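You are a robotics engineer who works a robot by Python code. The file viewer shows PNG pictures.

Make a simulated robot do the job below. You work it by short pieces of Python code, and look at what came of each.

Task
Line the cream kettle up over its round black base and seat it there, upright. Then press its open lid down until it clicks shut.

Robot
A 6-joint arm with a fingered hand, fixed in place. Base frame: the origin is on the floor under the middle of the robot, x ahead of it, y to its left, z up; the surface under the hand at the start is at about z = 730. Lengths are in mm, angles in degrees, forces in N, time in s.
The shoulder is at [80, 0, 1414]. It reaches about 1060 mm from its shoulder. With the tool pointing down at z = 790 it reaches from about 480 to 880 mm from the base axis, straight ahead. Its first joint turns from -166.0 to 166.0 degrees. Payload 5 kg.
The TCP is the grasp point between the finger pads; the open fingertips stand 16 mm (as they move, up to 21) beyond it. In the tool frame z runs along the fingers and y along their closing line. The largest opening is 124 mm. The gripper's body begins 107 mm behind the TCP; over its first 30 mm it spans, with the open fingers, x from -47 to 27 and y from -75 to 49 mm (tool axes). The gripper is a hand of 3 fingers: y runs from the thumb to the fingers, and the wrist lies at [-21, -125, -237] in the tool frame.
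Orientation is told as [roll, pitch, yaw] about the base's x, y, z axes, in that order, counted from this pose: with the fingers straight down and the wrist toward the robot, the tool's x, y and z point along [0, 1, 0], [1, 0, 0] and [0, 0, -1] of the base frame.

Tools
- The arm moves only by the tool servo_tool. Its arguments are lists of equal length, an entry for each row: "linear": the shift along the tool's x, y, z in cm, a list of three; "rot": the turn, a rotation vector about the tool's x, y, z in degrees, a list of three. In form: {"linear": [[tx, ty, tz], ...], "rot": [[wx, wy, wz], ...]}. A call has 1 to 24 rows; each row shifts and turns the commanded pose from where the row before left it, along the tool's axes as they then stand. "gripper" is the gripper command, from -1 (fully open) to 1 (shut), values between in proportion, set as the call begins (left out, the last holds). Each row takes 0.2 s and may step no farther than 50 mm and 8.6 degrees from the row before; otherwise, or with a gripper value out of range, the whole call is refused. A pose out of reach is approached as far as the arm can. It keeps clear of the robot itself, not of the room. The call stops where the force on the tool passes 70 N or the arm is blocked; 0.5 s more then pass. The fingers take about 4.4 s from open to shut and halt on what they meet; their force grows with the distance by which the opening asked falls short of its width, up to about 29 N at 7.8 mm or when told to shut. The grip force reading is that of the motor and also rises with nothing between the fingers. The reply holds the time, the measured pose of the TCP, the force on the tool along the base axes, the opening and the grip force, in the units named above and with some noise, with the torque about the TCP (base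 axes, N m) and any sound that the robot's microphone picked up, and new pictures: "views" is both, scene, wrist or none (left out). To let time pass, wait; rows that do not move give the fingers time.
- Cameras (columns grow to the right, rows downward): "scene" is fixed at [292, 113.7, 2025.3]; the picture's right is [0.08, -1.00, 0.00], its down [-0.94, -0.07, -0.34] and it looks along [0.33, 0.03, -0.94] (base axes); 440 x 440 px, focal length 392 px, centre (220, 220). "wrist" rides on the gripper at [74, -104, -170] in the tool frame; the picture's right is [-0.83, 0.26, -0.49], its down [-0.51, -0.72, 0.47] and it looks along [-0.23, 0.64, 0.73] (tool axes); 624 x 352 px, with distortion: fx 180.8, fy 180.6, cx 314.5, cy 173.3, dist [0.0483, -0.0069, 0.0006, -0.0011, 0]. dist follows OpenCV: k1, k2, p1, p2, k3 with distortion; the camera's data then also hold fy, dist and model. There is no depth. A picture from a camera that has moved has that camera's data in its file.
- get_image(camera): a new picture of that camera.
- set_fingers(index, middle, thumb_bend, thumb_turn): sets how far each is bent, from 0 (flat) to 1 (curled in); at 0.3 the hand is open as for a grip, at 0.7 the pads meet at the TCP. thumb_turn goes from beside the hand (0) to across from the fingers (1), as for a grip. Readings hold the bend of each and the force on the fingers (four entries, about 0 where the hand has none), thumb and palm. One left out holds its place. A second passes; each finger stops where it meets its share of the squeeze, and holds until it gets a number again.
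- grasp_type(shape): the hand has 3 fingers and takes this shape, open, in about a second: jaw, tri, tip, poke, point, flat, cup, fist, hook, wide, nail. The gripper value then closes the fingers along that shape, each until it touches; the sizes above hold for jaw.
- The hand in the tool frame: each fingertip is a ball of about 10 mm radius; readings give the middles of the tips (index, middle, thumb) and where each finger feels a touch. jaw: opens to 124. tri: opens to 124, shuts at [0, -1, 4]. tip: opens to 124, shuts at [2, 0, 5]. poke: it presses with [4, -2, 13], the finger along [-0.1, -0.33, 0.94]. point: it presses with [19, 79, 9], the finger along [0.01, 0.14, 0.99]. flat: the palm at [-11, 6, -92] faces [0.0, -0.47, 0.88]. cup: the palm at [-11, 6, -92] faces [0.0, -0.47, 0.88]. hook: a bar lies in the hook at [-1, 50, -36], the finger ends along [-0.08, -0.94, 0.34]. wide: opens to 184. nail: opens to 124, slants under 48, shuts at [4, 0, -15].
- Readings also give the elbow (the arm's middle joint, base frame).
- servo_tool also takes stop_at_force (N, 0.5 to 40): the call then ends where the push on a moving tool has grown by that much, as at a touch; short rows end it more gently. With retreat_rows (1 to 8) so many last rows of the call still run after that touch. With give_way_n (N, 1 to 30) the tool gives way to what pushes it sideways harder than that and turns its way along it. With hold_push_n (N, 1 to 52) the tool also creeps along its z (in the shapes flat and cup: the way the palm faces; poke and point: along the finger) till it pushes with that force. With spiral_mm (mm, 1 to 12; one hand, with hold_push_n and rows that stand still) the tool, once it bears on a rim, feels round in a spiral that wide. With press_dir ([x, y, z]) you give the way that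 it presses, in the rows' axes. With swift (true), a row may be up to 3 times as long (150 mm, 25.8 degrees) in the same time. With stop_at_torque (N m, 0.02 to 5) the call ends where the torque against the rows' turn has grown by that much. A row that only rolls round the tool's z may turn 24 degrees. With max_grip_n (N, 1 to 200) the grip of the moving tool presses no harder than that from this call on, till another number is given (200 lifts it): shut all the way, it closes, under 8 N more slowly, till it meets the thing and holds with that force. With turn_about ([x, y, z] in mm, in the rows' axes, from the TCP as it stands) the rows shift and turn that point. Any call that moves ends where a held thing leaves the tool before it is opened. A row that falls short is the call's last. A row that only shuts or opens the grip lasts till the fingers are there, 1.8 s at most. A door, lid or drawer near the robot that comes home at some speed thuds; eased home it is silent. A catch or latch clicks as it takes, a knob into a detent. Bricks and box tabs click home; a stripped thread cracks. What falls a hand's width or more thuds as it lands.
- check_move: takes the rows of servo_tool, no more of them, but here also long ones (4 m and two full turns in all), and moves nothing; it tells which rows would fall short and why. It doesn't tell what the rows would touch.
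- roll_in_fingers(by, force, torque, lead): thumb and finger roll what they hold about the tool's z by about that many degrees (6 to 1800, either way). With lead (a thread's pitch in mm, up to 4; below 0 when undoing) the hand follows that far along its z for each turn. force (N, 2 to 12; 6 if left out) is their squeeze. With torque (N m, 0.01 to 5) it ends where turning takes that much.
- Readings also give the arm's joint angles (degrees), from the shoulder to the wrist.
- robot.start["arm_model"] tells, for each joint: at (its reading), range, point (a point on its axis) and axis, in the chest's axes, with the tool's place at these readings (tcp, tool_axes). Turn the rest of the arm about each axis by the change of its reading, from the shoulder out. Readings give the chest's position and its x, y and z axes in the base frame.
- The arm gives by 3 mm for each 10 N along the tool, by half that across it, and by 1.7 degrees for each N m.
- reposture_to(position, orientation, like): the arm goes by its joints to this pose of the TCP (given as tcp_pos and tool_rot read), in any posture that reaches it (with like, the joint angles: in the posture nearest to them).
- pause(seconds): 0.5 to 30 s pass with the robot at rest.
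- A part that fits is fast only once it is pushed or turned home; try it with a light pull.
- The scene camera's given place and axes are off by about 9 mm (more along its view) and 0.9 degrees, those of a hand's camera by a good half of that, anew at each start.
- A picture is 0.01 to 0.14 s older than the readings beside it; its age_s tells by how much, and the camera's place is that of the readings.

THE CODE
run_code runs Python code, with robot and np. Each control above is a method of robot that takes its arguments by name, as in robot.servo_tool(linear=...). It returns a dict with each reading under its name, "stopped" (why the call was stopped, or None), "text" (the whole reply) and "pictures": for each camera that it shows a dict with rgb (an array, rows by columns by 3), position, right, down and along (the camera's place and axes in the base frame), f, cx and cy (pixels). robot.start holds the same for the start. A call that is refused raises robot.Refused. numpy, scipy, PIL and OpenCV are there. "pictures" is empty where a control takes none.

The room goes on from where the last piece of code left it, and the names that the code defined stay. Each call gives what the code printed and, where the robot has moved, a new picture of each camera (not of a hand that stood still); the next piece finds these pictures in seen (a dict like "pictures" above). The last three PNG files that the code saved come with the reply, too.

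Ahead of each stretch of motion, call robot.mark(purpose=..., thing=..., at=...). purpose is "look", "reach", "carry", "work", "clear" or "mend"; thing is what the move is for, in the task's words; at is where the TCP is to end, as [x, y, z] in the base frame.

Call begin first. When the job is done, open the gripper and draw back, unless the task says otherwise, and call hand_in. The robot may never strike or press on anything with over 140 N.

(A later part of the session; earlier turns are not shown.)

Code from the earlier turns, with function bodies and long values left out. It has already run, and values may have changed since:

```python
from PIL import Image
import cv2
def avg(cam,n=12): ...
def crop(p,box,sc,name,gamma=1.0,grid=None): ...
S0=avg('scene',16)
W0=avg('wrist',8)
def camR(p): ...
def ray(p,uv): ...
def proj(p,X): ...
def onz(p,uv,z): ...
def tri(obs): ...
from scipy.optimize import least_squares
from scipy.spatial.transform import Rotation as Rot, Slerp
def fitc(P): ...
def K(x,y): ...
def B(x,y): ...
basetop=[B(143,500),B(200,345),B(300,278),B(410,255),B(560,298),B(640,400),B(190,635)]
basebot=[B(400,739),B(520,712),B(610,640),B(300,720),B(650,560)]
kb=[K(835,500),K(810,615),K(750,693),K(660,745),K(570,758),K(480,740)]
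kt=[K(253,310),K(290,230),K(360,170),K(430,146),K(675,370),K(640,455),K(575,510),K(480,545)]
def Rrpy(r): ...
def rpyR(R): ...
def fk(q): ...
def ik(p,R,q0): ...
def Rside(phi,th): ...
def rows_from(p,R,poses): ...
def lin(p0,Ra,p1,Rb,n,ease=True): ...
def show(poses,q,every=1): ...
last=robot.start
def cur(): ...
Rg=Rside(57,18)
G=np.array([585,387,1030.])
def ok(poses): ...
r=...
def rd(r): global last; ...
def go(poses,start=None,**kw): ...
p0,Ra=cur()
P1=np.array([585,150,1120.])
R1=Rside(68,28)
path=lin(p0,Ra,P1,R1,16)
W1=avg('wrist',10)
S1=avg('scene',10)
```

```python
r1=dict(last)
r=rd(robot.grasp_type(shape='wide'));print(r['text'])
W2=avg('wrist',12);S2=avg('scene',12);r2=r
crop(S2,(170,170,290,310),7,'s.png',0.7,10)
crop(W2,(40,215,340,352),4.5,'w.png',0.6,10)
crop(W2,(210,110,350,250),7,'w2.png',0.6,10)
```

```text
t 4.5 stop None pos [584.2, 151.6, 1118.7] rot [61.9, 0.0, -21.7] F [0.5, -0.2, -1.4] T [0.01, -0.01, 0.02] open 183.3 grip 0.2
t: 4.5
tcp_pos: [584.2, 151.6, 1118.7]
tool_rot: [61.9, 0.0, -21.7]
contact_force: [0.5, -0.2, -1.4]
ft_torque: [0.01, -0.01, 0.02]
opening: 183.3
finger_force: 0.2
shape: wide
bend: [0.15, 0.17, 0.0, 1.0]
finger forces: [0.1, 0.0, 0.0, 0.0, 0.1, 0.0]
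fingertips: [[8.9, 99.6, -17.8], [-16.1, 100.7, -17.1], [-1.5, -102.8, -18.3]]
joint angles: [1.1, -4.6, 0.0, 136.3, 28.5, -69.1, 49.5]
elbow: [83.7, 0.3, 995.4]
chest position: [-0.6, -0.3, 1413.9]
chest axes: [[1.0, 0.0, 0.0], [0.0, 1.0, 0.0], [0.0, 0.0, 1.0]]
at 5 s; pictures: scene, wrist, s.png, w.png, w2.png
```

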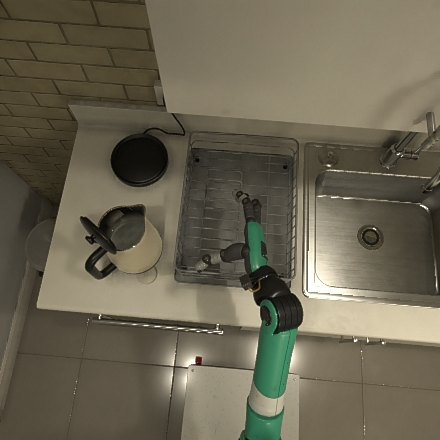

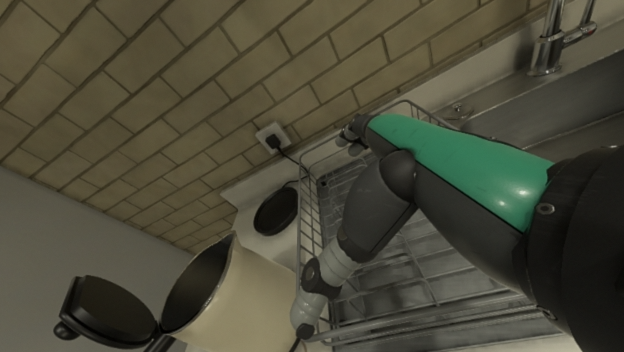

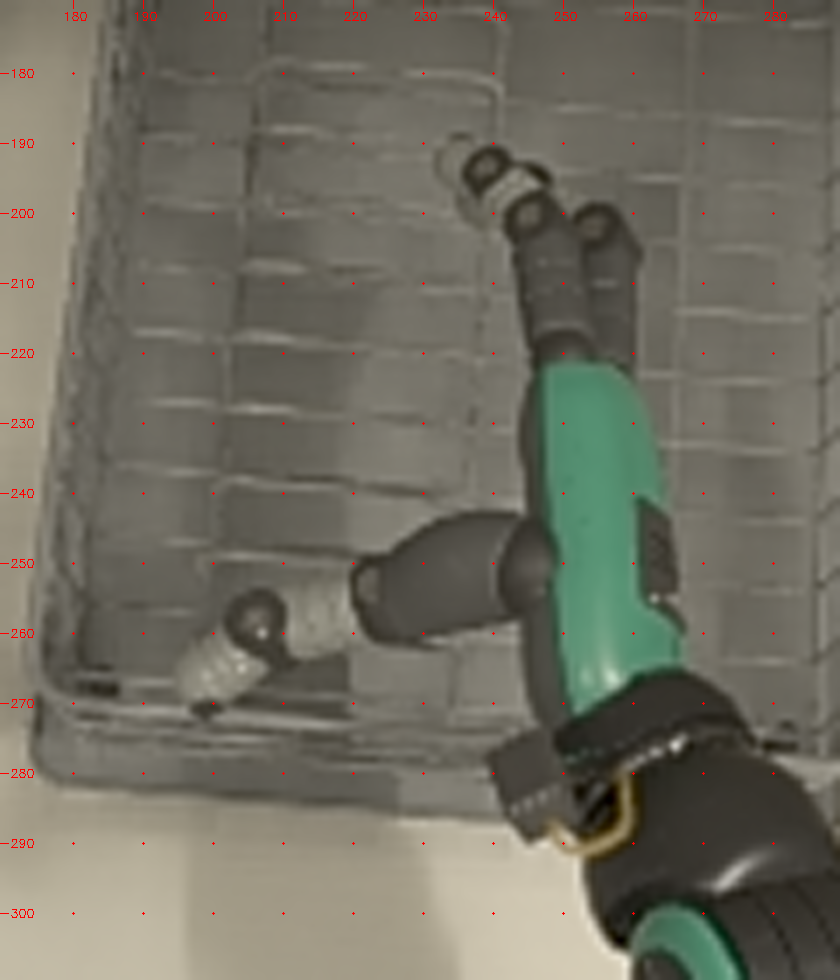

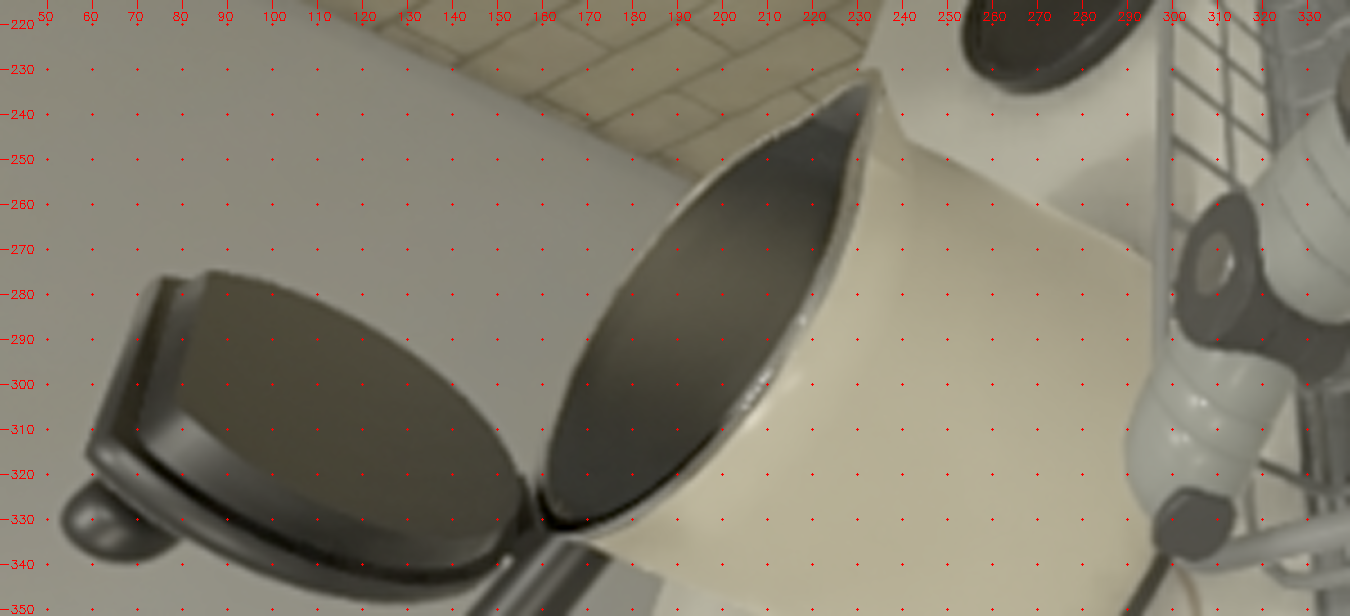

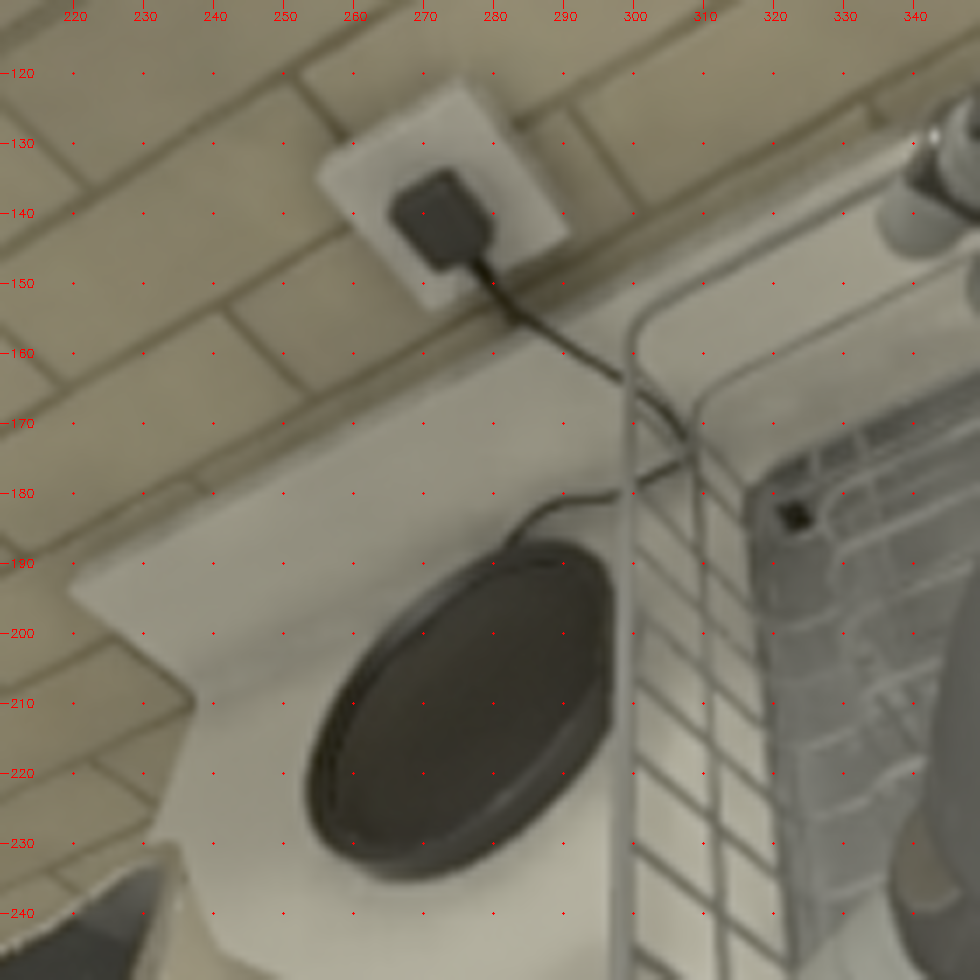

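```python
def toolplane(p,r,x=0,sc=3,yr=(-140,140),zr=(-200,80)):
    P=np.array(r['tcp_pos']);R=Rrpy(r['tool_rot'])
    ys=np.arange(yr[0],yr[1],1/sc);zs=np.arange(zr[1],zr[0],-1/sc)
    Y,Z=np.meshgrid(ys,zs);X=P+np.c_[np.full(Y.size,x),Y.ravel(),Z.ravel()]@R.T
    uv=proj(p,X).reshape(*Y.shape,2).astype(np.float32)
    im=cv2.remap((255*(p['rgb']/255)**.7).astype(np.float32),uv[...,0],uv[...,1],cv2.INTER_CUBIC).clip(0,255).astype(np.uint8)
    f=lambda y,z:(int((y-yr[0])*sc),int((zr[1]-z)*sc))
    for y in range(yr[0],yr[1],20):
        cv2.putText(im,str(y),(f(y,0)[0]-10,12),0,.35,(255,0,0))
        for z in range(zr[0],zr[1],20): cv2.circle(im,f(y,z),1,(255,0,0),-1)
    for z in range(zr[0],zr[1],20): cv2.putText(im,str(z),(0,f(0,z)[1]+3),0,.35,(255,0,0))
    for t in r['fingertips']: cv2.circle(im,f(t[1],t[2]),10*sc,(0,0,255),1)
    return im,f
a,f=toolplane(S1,r1);b,f=toolplane(S2,r2)
for im in (a,b): cv2.circle(im,f(5,-5),66*3,(255,255,0),1)
Image.fromarray(np.hstack([a,b])).save('h.png')
for n,u,v in [('cord',(183.8,134.5),(308,174.5)),('foot2',(197.3,160.5),(323.3,183.3)),('splash',(69,105),(219,194)),('corner',(78,128),(237.5,210)),('spout',(143.4,204.5),(234,229.5)),('plugtop',(330,153.7),(457,105.5)),('hroot',(103.4,248.4),(168,336)),('knob',(88.5,240),(60,333))]:
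    print(n,tri([(S2,u),(W2,v)]))
```

```text
cord (array([980.97, 283.84, 901.19]), [array([ 0.7, -0.3]), array([-0.5,  0.5])])
foot2 (array([886.24, 227.9 , 907.  ]), [array([ 1.3, -0.4]), array([-1.,  1.])])
splash (array([998.83, 636.82, 998.33]), [array([ 0.3, -0.3]), array([-0.2,  0.3])])
corner (array([985.46, 638.23, 895.85]), [array([ 1.2, -1.2]), array([-0.8,  1.2])])
spout (array([ 653.61,  337.99, 1087.29]), [array([ 0.5, -0.6]), array([-0.7,  1.2])])
plugtop (array([ 929.84, -192.1 ,  921.16]), [array([1.5, 1.1]), array([-2.7,  0.4])])
hroot (array([ 532.99,  427.71, 1067.27]), [array([-0. ,  0.1]), array([ 0. , -0.2])])
knob (array([ 522.25,  429.33, 1175.35]), [array([-0.1,  0.3]), array([ 0.4, -0.7])])
at 5 s; pictures: h.png
```

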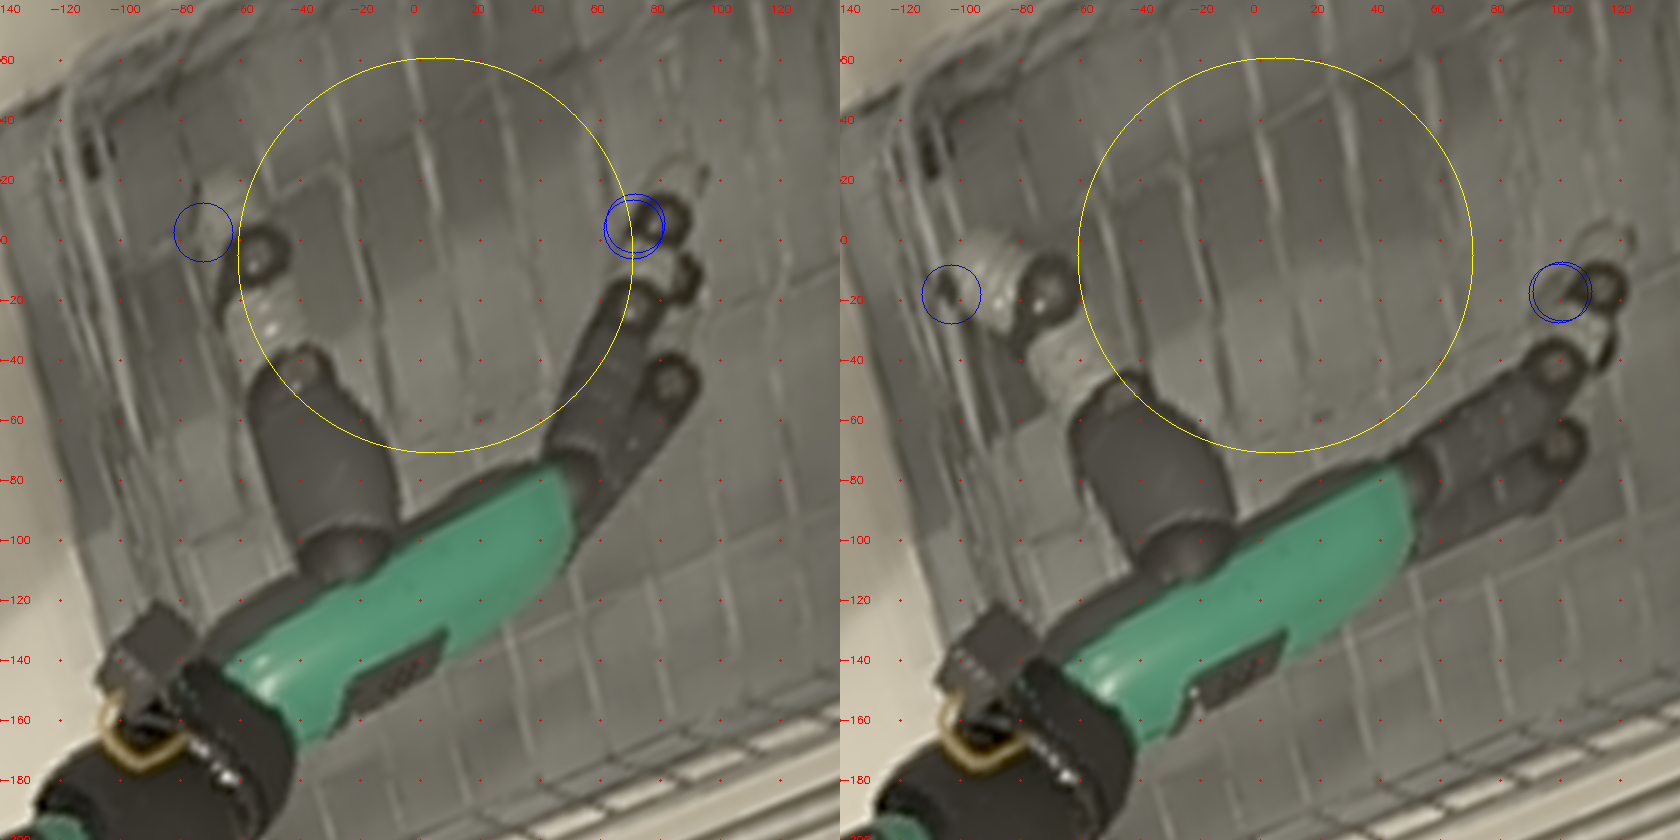

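```python
def tipsW(r): return np.array(r['tcp_pos'])+np.array(r['fingertips'])@Rrpy(r['tool_rot']).T
def over(p,box,sc,pts=(),lines=(),gamma=.7,grid=10,rad=None):
    c=crop(p,box,sc,None,gamma,grid)
    T=lambda uv:((uv-np.array(box[:2])+.5)*sc)
    for X in pts:
        u=T(proj(p,X)[0]);d=np.dot(np.array(X)-p['position'],p['along'])
        cv2.circle(c,tuple(int(v) for v in u),int((rad or 10)*p['f']/d*sc),(0,0,255),1)
    for L in lines: cv2.polylines(c,[T(proj(p,L)).astype(np.int32)],False,(0,255,255),1,cv2.LINE_AA)
    return c
def save(c,n): Image.fromarray(c).save(n)
save(np.hstack([over(W1,(275,100,425,352),4,tipsW(r1)),over(W2,(275,100,425,352),4,tipsW(r2))]),'w.png')
save(np.hstack([over(S1,(185,180,275,280),9,tipsW(r1)),over(S2,(185,180,275,280),9,tipsW(r2))]),'s.png')
d1=dict(S1);d1['rgb']=np.clip(128+3*(S1['rgb']-S2['rgb']),0,255)
save(over(d1,(185,180,275,280),9,list(tipsW(r1))+list(tipsW(r2)),gamma=1),'d.png')
```

```text
at 5 s; pictures: w.png, s.png, d.png
```

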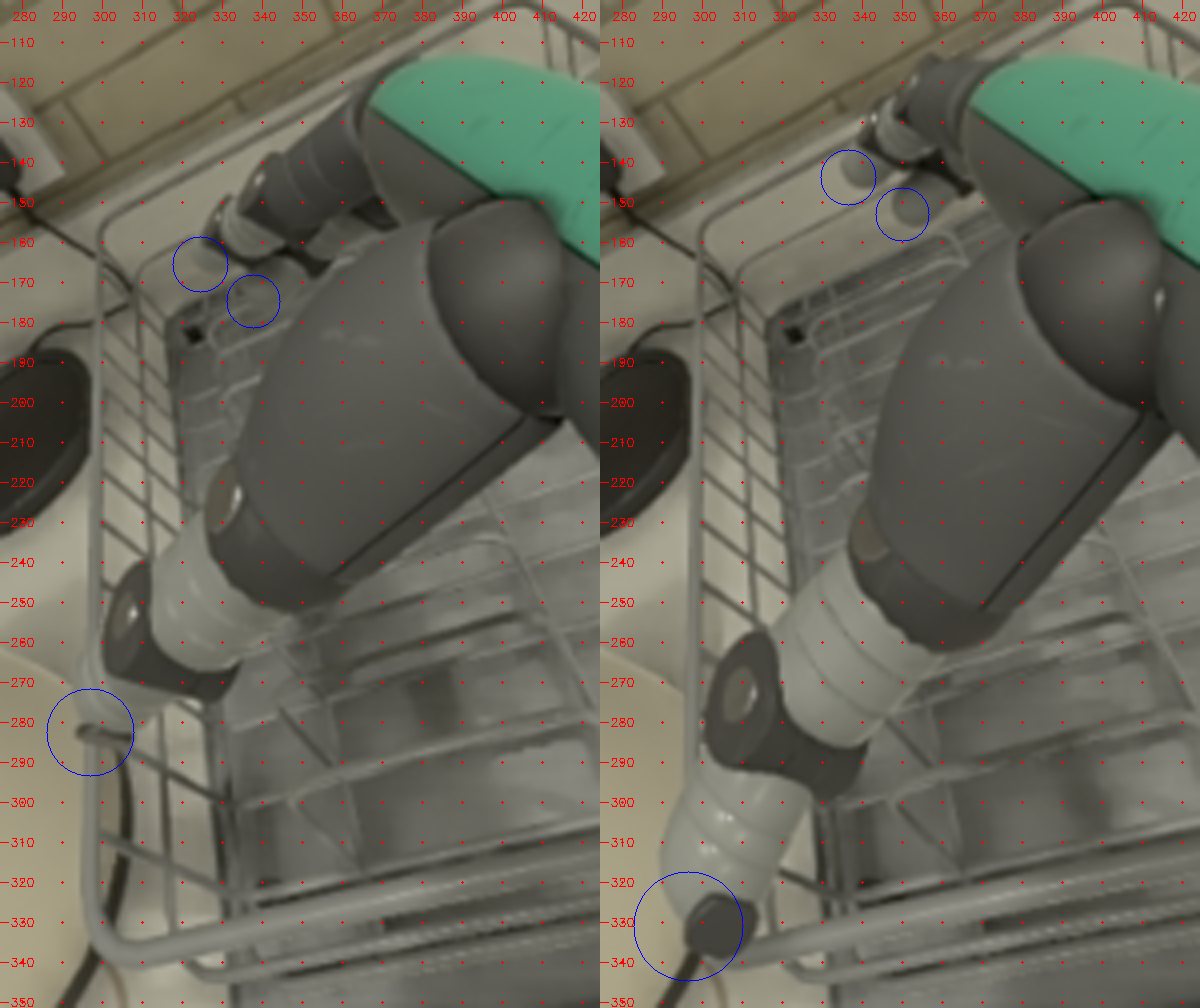

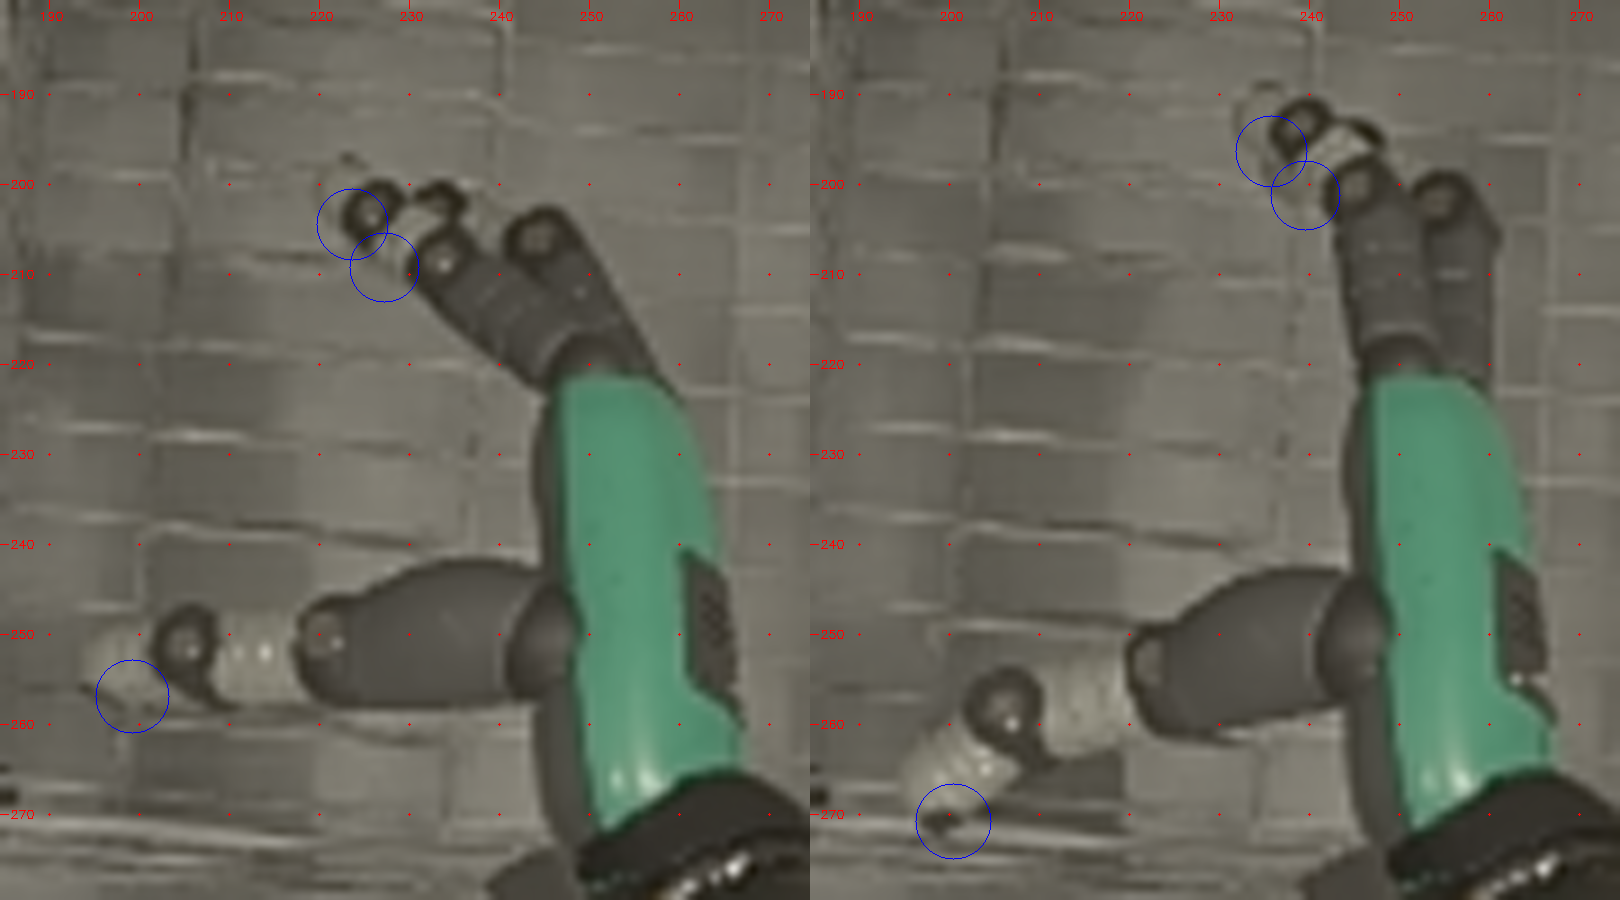

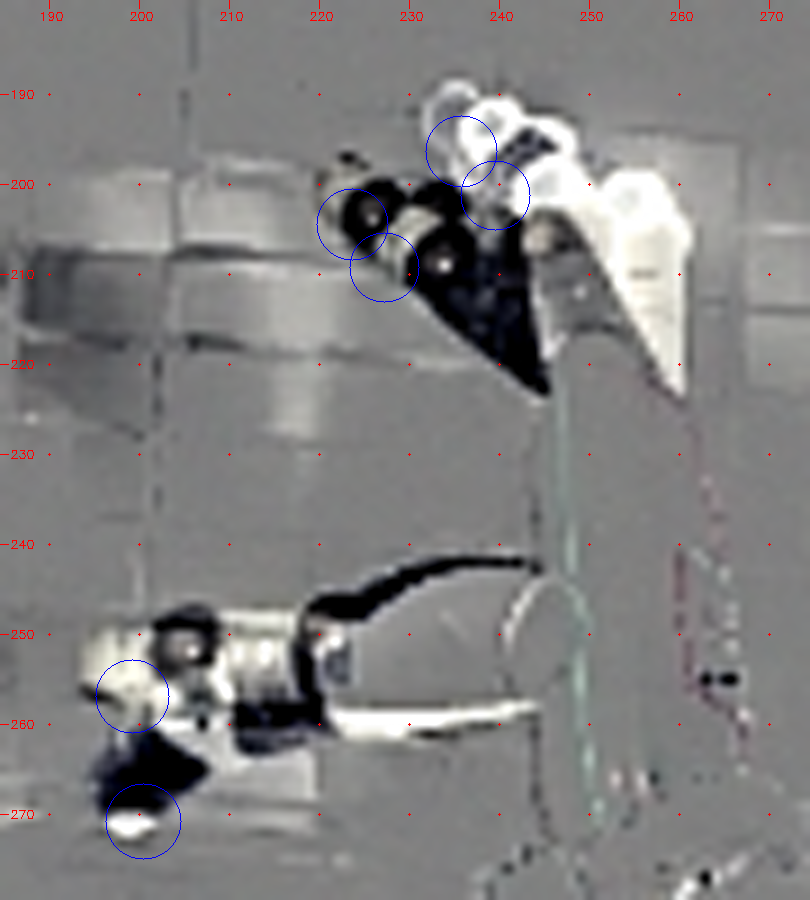

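```python
def corr(p,x):
    q=dict(p);M=camR(p);d=x[:6] if p['f']>300 else x[6:12]
    q['position']=p['position']+M@d[:3];M=M@Rot.from_rotvec(np.radians(d[3:])).as_matrix()
    q['right'],q['down'],q['along']=M.T;return q
r0=robot.start
known=[(S1,tipsW(r1)[0],(223.5,200.7),.8),(S1,tipsW(r1)[2],(197.7,253.7),.8),(S2,tipsW(r2)[0],(235.3,192.3),.8),(S2,tipsW(r2)[2],(199,266.7),.8),(S0,tipsW(r0)[2],(395.5,216.5),1.5),
 (W1,tipsW(r1)[0],(327,162.5),2),(W1,tipsW(r1)[2],(302.5,275),2.5),(W2,tipsW(r2)[0],(340.5,141),1.2),(W2,tipsW(r2)[1],(353,150),1.2),(W2,tipsW(r2)[2],(302,322),2.5)]
pts={'drain':[(S0,(370,236.7)),(W0,(275.5,266.5))],
'plugtop':[(S0,(330,153.7)),(W0,(268,151)),(W2,(457,105.5))],
'plug':[(S0,(327.5,158)),(W0,(266,154))],
'foot':[(S0,(284.5,166.7)),(W0,(203,133))],
'foot2':[(S0,(197.3,160.5)),(W0,(51,47)),(W2,(323.3,183.3))],
'cord':[(S0,(183.8,134.5)),(W0,(67,16)),(W2,(308,174.5))],
'splash':[(S2,(69,105)),(W2,(219,194))],
'corner':[(S2,(78,128)),(W2,(237.5,210))],
'spout':[(S2,(143.4,204.5)),(W2,(234,229.5))],
'hroot':[(S2,(103.4,248.4)),(W2,(168,336))],
'j_tIP':[(S1,(205.2,251.2)),(W1,(305.5,253.5))],'w_tIP':[(S2,(206.2,258.3)),(W2,(309.5,273))],
'j_tMCP':[(S1,(220.7,249.7)),(W1,(330.5,223.5))],'w_tMCP':[(S2,(222,252.5)),(W2,(341.5,233))],
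'j_iPIP':[(S1,(233.7,208.3)),(W1,(338.5,146))],'w_iPIP':[(S2,(245.2,200.2)),(W2,(353.5,121))],
'j_iDIP':[(S1,(225.8,203.2)),(W1,(328.5,154))],'w_iDIP':[(S2,(239,193.6)),(W2,(342,130))]}
def BA():
    names=list(pts);X0=np.array([tri(pts[n])[0] for n in names])
    def f(v):
        x=v[:12];X=v[12:].reshape(-1,3);res=[x/np.array([6,6,10,.6,.6,.6,4,4,5,.35,.35,.35])]
        for p,P,uv,s in known: res.append((proj(corr(p,x),P)[0]-uv)/s)
        for n,P in zip(names,X):
            for p,uv in pts[n]: res.append((proj(corr(p,x),P)[0]-uv)/(0.6 if p['f']>300 else 1))
        return np.concatenate(res)
    r=least_squares(f,np.r_[np.zeros(12),X0.ravel()],loss='soft_l1')
    print('cal',r.x[:12],'rms',np.sqrt(np.mean(r.fun**2)))
    return r.x[:12],dict(zip(names,r.x[12:].reshape(-1,3)))
CAL,XP=BA()
Pc,Rc=cur()
for n,P in XP.items(): print(n,P if n[1]!='_' else Rc.T@(P-Pc))
Sc=corr(S0,CAL);Wc=corr(W2,CAL)
print('k bottom',fitc(onz(Sc,kb,900)))
def Wk(x,y): return (x/4.5+40-.5,y/4.5+215-.5)
ktw=[Wk(540,490),Wk(560,400),Wk(600,315),Wk(660,225),Wk(700,185),Wk(845,255),Wk(810,330),Wk(765,405),Wk(700,475),Wk(640,520),Wk(580,537)]
for z in (1070,1075,1080,1085,1090): print(z,fitc(onz(Sc,kt,z)),fitc(onz(Wc,ktw,z)))
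def Wb(x,y): return (x/7+210-.5,y/7+110-.5)
btw=[Wb(305,790),Wb(325,715),Wb(370,645),Wb(430,587),Wb(490,548),Wb(545,538),Wb(598,560),Wb(318,838)]
for z in (915,920,925,930): print(z,fitc(onz(Sc,basetop,z)),fitc(onz(Wc,btw,z)))
for z in (895,900,905): print('bot',z,fitc(onz(Sc,basebot,z)))
```

```text
cal [-0.54  5.9  -0.55 -0.06  0.21 -0.31 -3.48  4.78 -3.85 -0.06 -0.34 -0.09] rms 0.499781158122555
drain [ 721.96 -373.95  739.85]
plugtop [ 928.01 -191.57  918.02]
plug [ 924.9  -189.05  899.36]
foot [877.81 -50.06 907.51]
foot2 [878.1  228.02 908.7 ]
cord [963.39 281.5  912.27]
splash [ 977.91  627.   1009.59]
corner [962.88 629.76 907.84]
spout [ 640.26  332.59 1096.09]
hroot [ 522.38  419.56 1076.36]
j_tIP [ 13.49 -63.93 -23.39]
w_tIP [  9.1  -77.85 -32.01]
j_tMCP [ 18.98 -51.33 -63.97]
w_tMCP [  7.52 -53.05 -62.99]
j_iPIP [ 19.92  55.11 -42.73]
w_iPIP [ 19.42  83.12 -63.24]
j_iDIP [ 18.92  64.18 -15.31]
w_iDIP [ 18.18  97.23 -36.14]
k bottom (array([577.53, 382.67,  79.47]), np.float64(0.3293745023204906))
1070 (array([583.25, 386.81,  61.58]), np.float64(0.9537173911845898)) (array([596.69, 418.81,  71.48]), np.float64(2.3777253511255623))
1075 (array([581.69, 385.38,  61.25]), np.float64(0.9487180469749816)) (array([592.65, 410.27,  69.65]), np.float64(2.3165891901671216))
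1080 (array([580.13, 383.95,  60.93]), np.float64(0.9437187027685212)) (array([588.6 , 401.72,  67.81]), np.float64(2.255453029170539))
1085 (array([578.58, 382.52,  60.61]), np.float64(0.9387193581757813)) (array([584.55, 393.18,  65.97]), np.float64(2.1943168696156476))
1090 (array([577.02, 381.09,  60.28]), np.float64(0.9337200138183732)) (array([580.5 , 384.63,  64.13]), np.float64(2.1331807084593635))
915 (array([866.64, 414.11,  90.29]), np.float64(1.4045747405999833)) (array([872.49, 419.77,  91.47]), np.float64(2.307279969917289))
920 (array([864.02, 412.75,  89.88]), np.float64(1.398241222609201)) (array([866.29, 415.  ,  90.16]), np.float64(2.274268030922343))
925 (array([861.41, 411.4 ,  89.47]), np.float64(1.391907704344007)) (array([860.09, 410.24,  88.85]), np.float64(2.2412560930696372))
930 (array([858.79, 410.05,  89.07]), np.float64(1.385574186194745)) (array([853.9 , 405.47,  87.54]), np.float64(2.2082441552887673))
bot 895 (array([860.99, 410.25,  86.  ]), np.float64(0.18892319009655978))
bot 900 (array([858.45, 408.94,  85.61]), np.float64(0.18808638952538104))
bot 905 (array([855.9 , 407.62,  85.23]), np.float64(0.18724958926601687))
at 5 s; pictures: none, as the robot has not moved
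```

```python
def dirv(a): return np.array([np.cos(np.radians(a)),np.sin(np.radians(a)),0])
Z=np.array([0,0,1.])
def circ(c,r,u=np.array([1,0,0.]),v=np.array([0,1,0.]),n=60):
    t=np.linspace(0,2*np.pi,n);return np.array(c)+r*(np.outer(np.cos(t),u)+np.outer(np.sin(t),v))
def onplane(p,uv,P,n):
    r=ray(p,uv);t=np.dot(P-p['position'],n)/(r@n);return p['position']+r*t[:,None]
KC=np.array([576.5,381,903.]);HA=144.5
h=dirv(HA);s_=dirv(HA+90)
for n,uv in [('root',K(305,530)),('bar mid',K(215,610)),('corner',K(178,680)),('lowcorner',K(262,770)),('low mid',K(330,725)),('low root',K(395,678))]:
    print(n,[(z,)+tuple(np.round([(onz(Sc,uv,z)[0]-KC)@h,(onz(Sc,uv,z)[0]-KC)@s_],1).tolist()) for z in ((1078,1060) if 'low' not in n else (945,960,975))])
print('spout root',onplane(Wc,(241,246),KC,s_)-KC,'tip',onplane(Wc,(234,229.5),KC,s_)-KC)
for n,uv in [('hinge',Wk(522,520)),('knob',Wk(85,525)),('bar top',Wk(530,548)),('bar under',Wk(612,560))]:
    X=onplane(Wc,uv,KC,s_)[0]-KC;print(n,X@h,X[2])
# rack's left top rail
for z in (1010,1020,1030,1040): print(z,onz(Sc,[(188.8,136),(175.3,262)],z).round(1).tolist(),onz(corr(W1,CAL),[(299.5,165),(297,320)],z).round(1).tolist())
def kmodel(c,ha,lid=88,Rk=np.eye(3)):
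    h=dirv(ha);s=dirv(ha+90);o=np.zeros(3)
    L=[circ(o,79),circ(o+190*Z,61.5)]
    for w in (-12,12):
        L.append(np.array([h*r+Z*z+s*w for r,z in [(62,182),(112,182),(128,166),(128,58),(112,42),(75,42)]]))
    L.append(np.array([h*r+Z*z for r,z in [(64,166),(105,166),(112,159),(112,65),(105,58),(74,58)]]))
    H=60*h+192*Z;d=-h*np.cos(np.radians(lid))+Z*np.sin(np.radians(lid))
    L.append(circ(H+60*d,58,d,s))
    return [l@Rk.T+c for l in L]
M=kmodel(KC,HA)
save(over(Sc,(70,190,180,300),9,lines=M),'s.png');save(over(Wc,(40,215,340,352),4.5,lines=M),'w.png')
```

```text
root [(1078, 66.4, 0.6), (1060, 66.1, -6.8)]
bar mid [(1078, 98.2, -1.9), (1060, 98.5, -9.3)]
corner [(1078, 118.3, 4.6), (1060, 119.0, -2.6)]
lowcorner [(945, 126.5, -8.7), (960, 125.8, -3.2), (975, 125.2, 2.3)]
low mid [(945, 103.1, -2.8), (960, 102.8, 2.6), (975, 102.5, 8.0)]
low root [(945, 79.6, 2.0), (960, 79.7, 7.3), (975, 79.7, 12.7)]
spout root [[ 52.87 -37.71 160.88]] tip [[ 65.46 -46.69 191.96]]
hinge 63.19642525823193 193.60696573984478
knob 77.29252455653935 278.13272823810803
bar top 68.63575271025901 186.0537930173391
bar under 68.078879436025 160.90783696764174
1010 [[900.6, 250.9, 1010.0], [517.9, 245.5, 1010.0]] [[883.3, 257.5, 1010.0], [519.6, 256.7, 1010.0]]
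1020 [[894.5, 249.5, 1020.0], [515.6, 244.2, 1020.0]] [[865.8, 250.8, 1020.0], [516.5, 250.0, 1020.0]]
1030 [[888.4, 248.2, 1030.0], [513.3, 242.9, 1030.0]] [[848.4, 244.1, 1030.0], [513.3, 243.3, 1030.0]]
1040 [[882.4, 246.8, 1040.0], [511.0, 241.6, 1040.0]] [[830.9, 237.4, 1040.0], [510.2, 236.7, 1040.0]]
at 5 s; pictures: s.png, w.png
```

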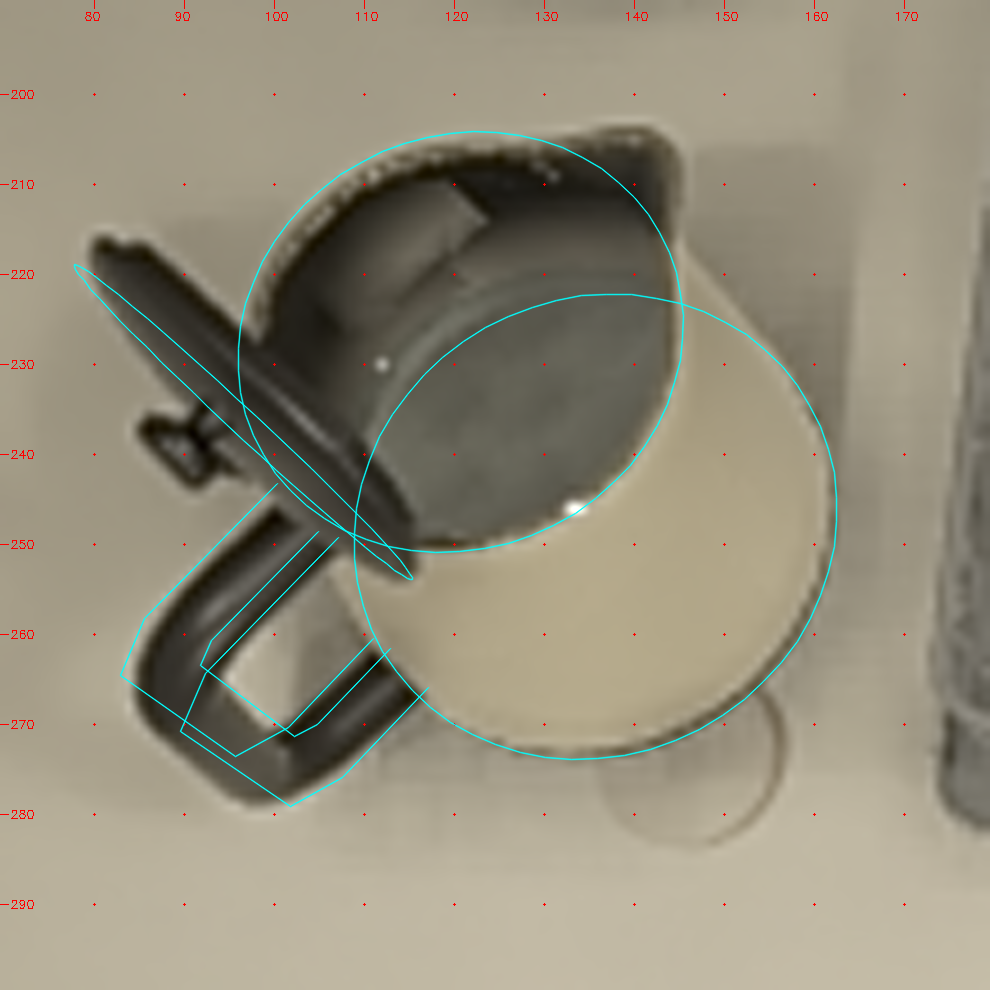

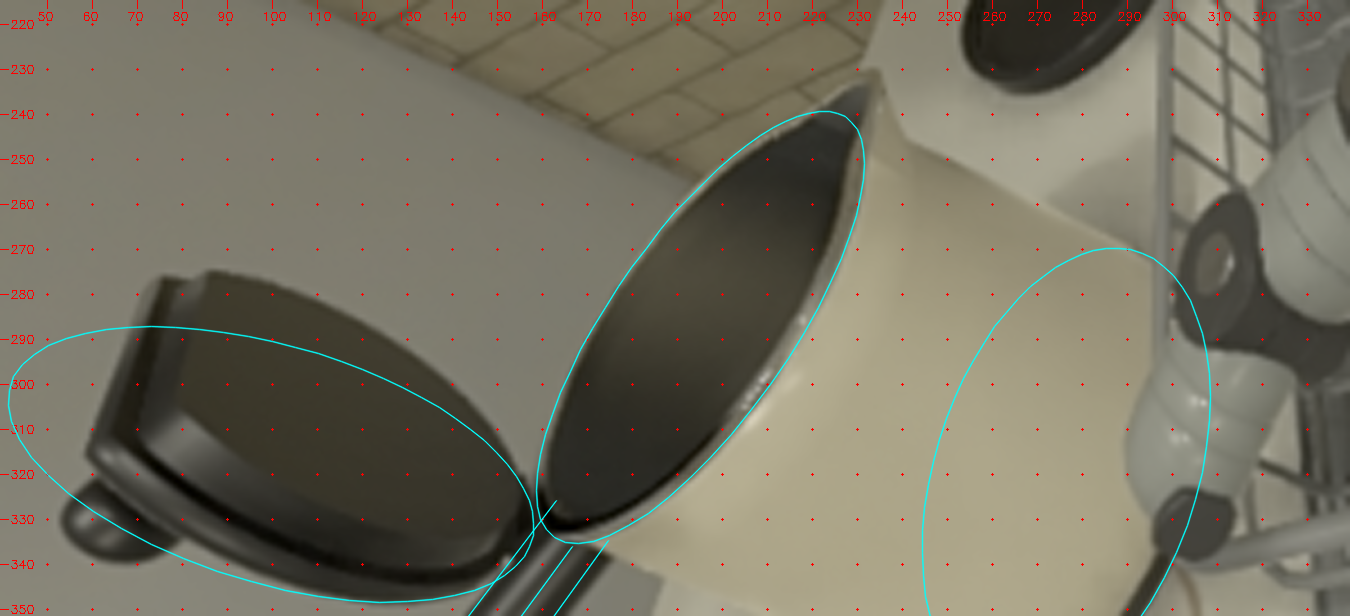

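```python
from scipy.interpolate import CubicSpline
Rg=Rside(67,15)
G=np.array([576.5,381,1042.])-Rg@np.array([0,20,-7]);print(G)
pre=G-60*Rg[:,2]+[0,0,6]
p0,Ra=cur()
def bez(ctrl,Ra,Rb,n,ease=.5):
    s=np.arange(1,n+1)/n;s=(1-ease)*s+ease*(1-np.cos(np.pi*s))/2
    sl=Slerp([0,1],Rot.from_matrix([Ra,Rb]));out=[]
    for u in s:
        c=np.array(ctrl,float)
        while len(c)>1: c=c[:-1]*(1-u)+c[1:]*u
        out.append((c[0],sl(min(u,1)).as_matrix()))
    return out
path=bez([p0,[552,225,1102],[538,290,1075],pre],Ra,Rg,11)
q=show(path,last['joint angles'],2)
show([(G,Rg),(G+[282.5,28,45],Rg),(G+[282.5,28,18],Rg)],q)
robot.mark(purpose='reach',thing='cream kettle',at=G.round().tolist())
r3=go(path)
W3=avg('wrist',12);S3=avg('scene',12)
M=kmodel(KC,HA,83)
save(over(corr(S3,CAL),(70,185,230,345),6,tipsW(r3),lines=M),'s.png');save(over(corr(W3,CAL),(100,60,450,352),3.5,tipsW(r3),lines=M),'w.png')
```

```text
[ 560.73  395.04 1040.19]
[ 579.  164. 1116.] q [ -1.  -6. 137.  27. -67.  51.] err 0.0 elb [ 76.  -0. 997.] wr [ 381.    5. 1206.]
[ 565.  199. 1106.] q [ -8. -10. 136.  22. -60.  55.] err 0.0 elb [ 51.  -4. 998.] wr [ 366.   38. 1188.]
[ 552.  244. 1093.] q [-17. -12. 135.  15. -51.  63.] err 0.0 elb [  31.  -14. 1000.] wr [ 350.   80. 1163.]
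[ 543.  287. 1078.] q [-25. -14. 131.   5. -43.  73.] err 0.0 elb [  27.  -25. 1002.] wr [ 339.  121. 1137.]
[ 539.  321. 1068.] q [-31. -13. 127.  -4. -37.  83.] err 0.0 elb [  32.  -29. 1001.] wr [ 333.  154. 1115.]
[ 538.  342. 1062.] q [-35. -12. 125. -10. -35.  90.] err 0.0 elb [  39.  -28. 1000.] wr [ 331.  174. 1103.]
[ 561.  395. 1040.] q [-40.  -6. 115. -19. -33. 100.] err 0.0 elb [ 77.  -3. 997.] wr [ 354.  228. 1081.]
[ 843.  423. 1085.] q [-25.  31.  73.  10. -26.  71.] err 0.0 elb [ 303.  102. 1077.] wr [ 637.  256. 1126.]
[ 843.  423. 1058.] q [-25.  30.  70.  11. -22.  69.] err 0.0 elb [ 301.  101. 1075.] wr [ 637.  256. 1099.]
t 7.2 stop None pos [538.4, 342.6, 1061.2] rot [74.8, -0.1, -23.1] F [0.7, 0.4, -0.7] T [0.0, -0.02, 0.04] open 183.8 grip 0.0
at 7 s; pictures: scene, wrist, s.png, w.png
```

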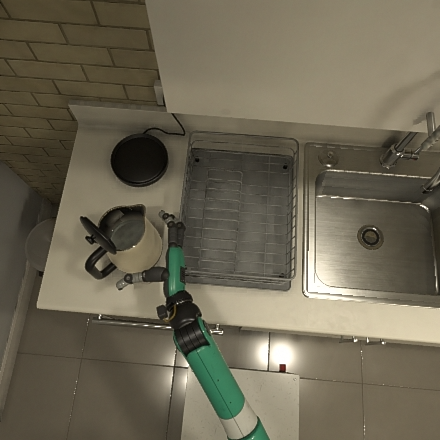

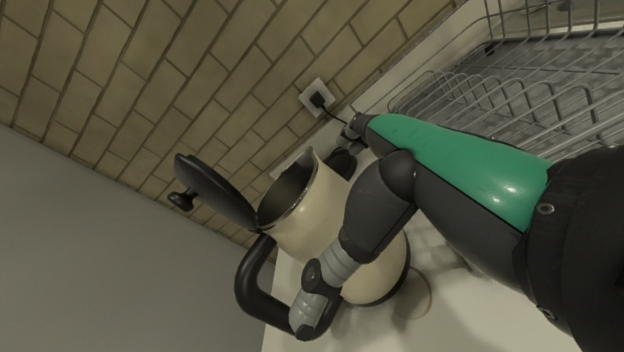

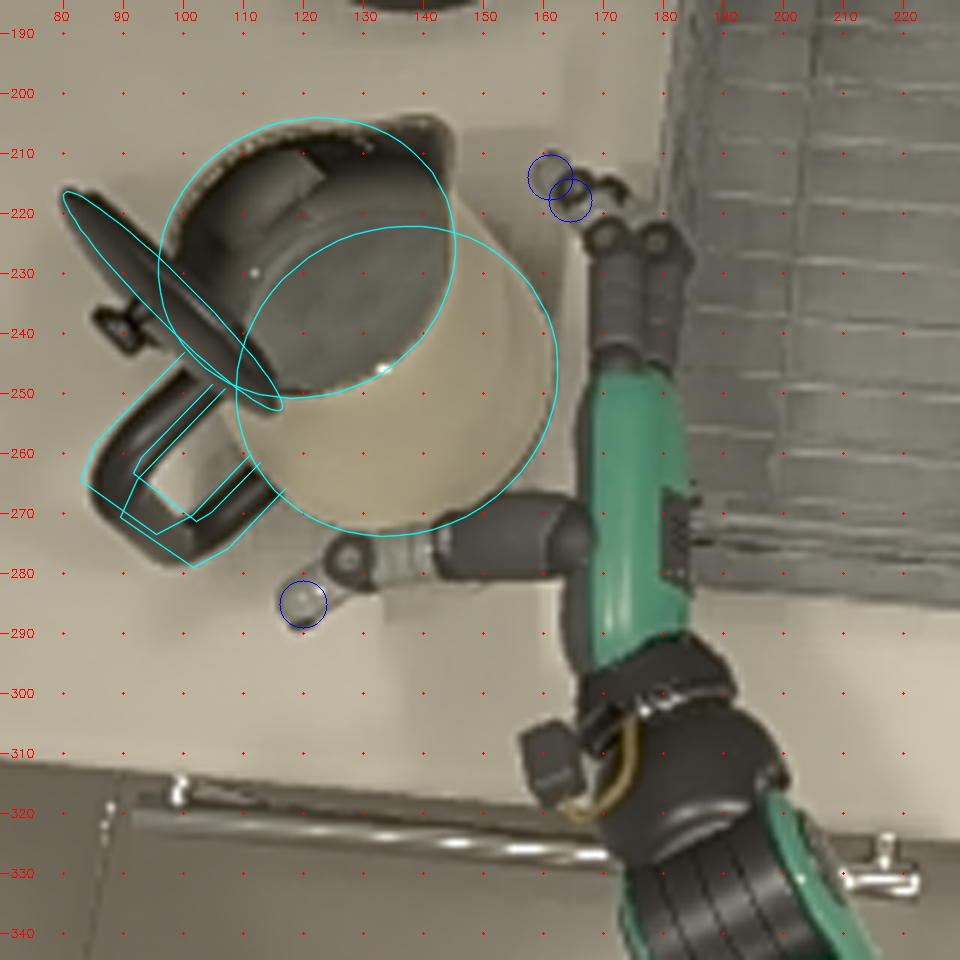

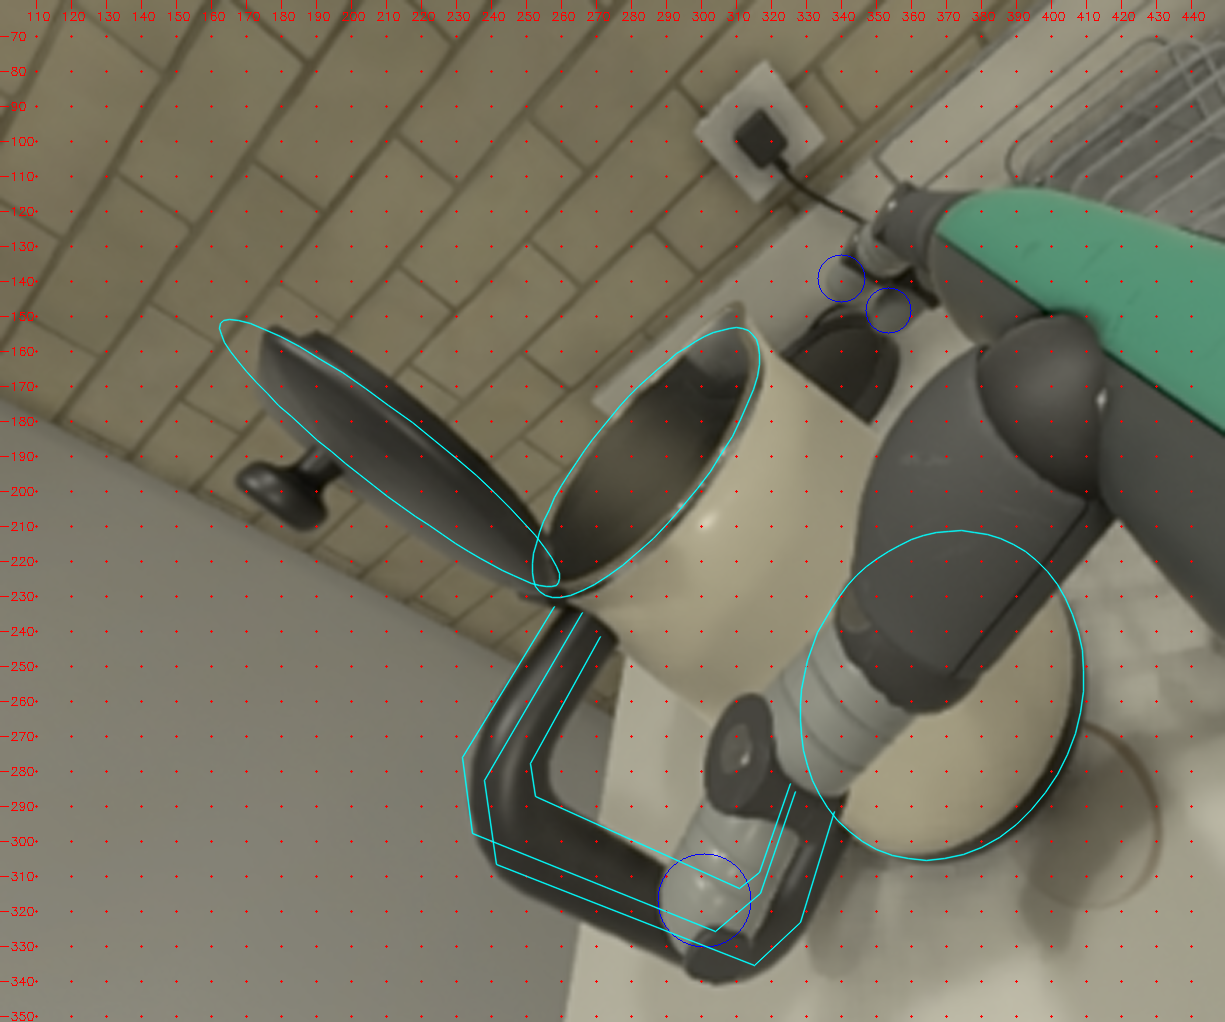

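```python
p0,Ra=cur()
G[2]=1039.5
robot.mark(purpose='reach',thing='cream kettle',at=G.round().tolist())
r4=go(lin(p0,Ra,G,Rg,8),stop_at_force=6)
W4=avg('wrist',6);S4=avg('scene',6)
def still(n,**kw): return rd(robot.servo_tool(linear=[[0,0,0]]*n,rot=[[0,0,0]]*n,**kw))
if r4['stopped'] is None:
    r5=still(3,gripper=1);print(r5['text'])
W5=avg('wrist',12);S5=avg('scene',12)
save(np.hstack([over(corr(S4,CAL),(70,185,200,320),6,tipsW(r4),lines=M[:2]),over(corr(S5,CAL),(70,185,200,320),6,tipsW(last),lines=M[:2])]),'s.png')
save(np.hstack([over(corr(W4,CAL),(180,60,480,352),3,tipsW(r4),lines=M[:2],grid=20),over(corr(W5,CAL),(180,60,480,352),3,tipsW(last),lines=M[:2],grid=20)]),'w.png')
```

```text
t 10.1 stop None pos [561.8, 394.1, 1040.2] rot [75.3, 0.1, -23.2] F [-0.9, -0.1, 0.4] T [0.02, 0.0, 0.02] open 183.8 grip 0.1
t 13.5 stop None pos [562.9, 392.7, 1040.6] rot [75.3, 0.2, -23.3] F [4.1, -3.2, 1.8] T [0.03, -0.05, -0.04] open 140.3 grip 29.0
t: 13.5
tcp_pos: [562.9, 392.7, 1040.6]
tool_rot: [75.3, 0.2, -23.3]
contact_force: [4.1, -3.2, 1.8]
mean force: [2.01, -1.61, 0.39]
ft_torque: [0.03, -0.05, -0.04]
opening: 140.3
finger_force: 29.0
shape: wide
bend: [0.31, 0.28, 0.38, 0.98]
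finger forces: [15.5, 6.3, 0.1, 0.0, 16.3, 0.1]
fingertips: [[9.2, 75.7, -0.4], [-15.1, 76.9, -0.3], [-0.2, -65.3, 1.8]]
touch: [[9.6, 66.8, -19.0], [-15.6, 69.2, 0.3], [-1.3, -56.7, 2.2]]
joint angles: [-39.4, -6.1, 0.0, 115.4, -19.6, -32.7, 99.9]
elbow: [76.5, -2.4, 995.4]
joints allow a turn about the tool's z of: [120.0, -20.0]
chest position: [-0.5, -0.4, 1413.9]
chest axes: [[1.0, 0.0, -0.0001], [0.0, 1.0, 0.0001], [0.0001, -0.0001, 1.0]]
at 14 s; pictures: scene, wrist, s.png, w.png
```

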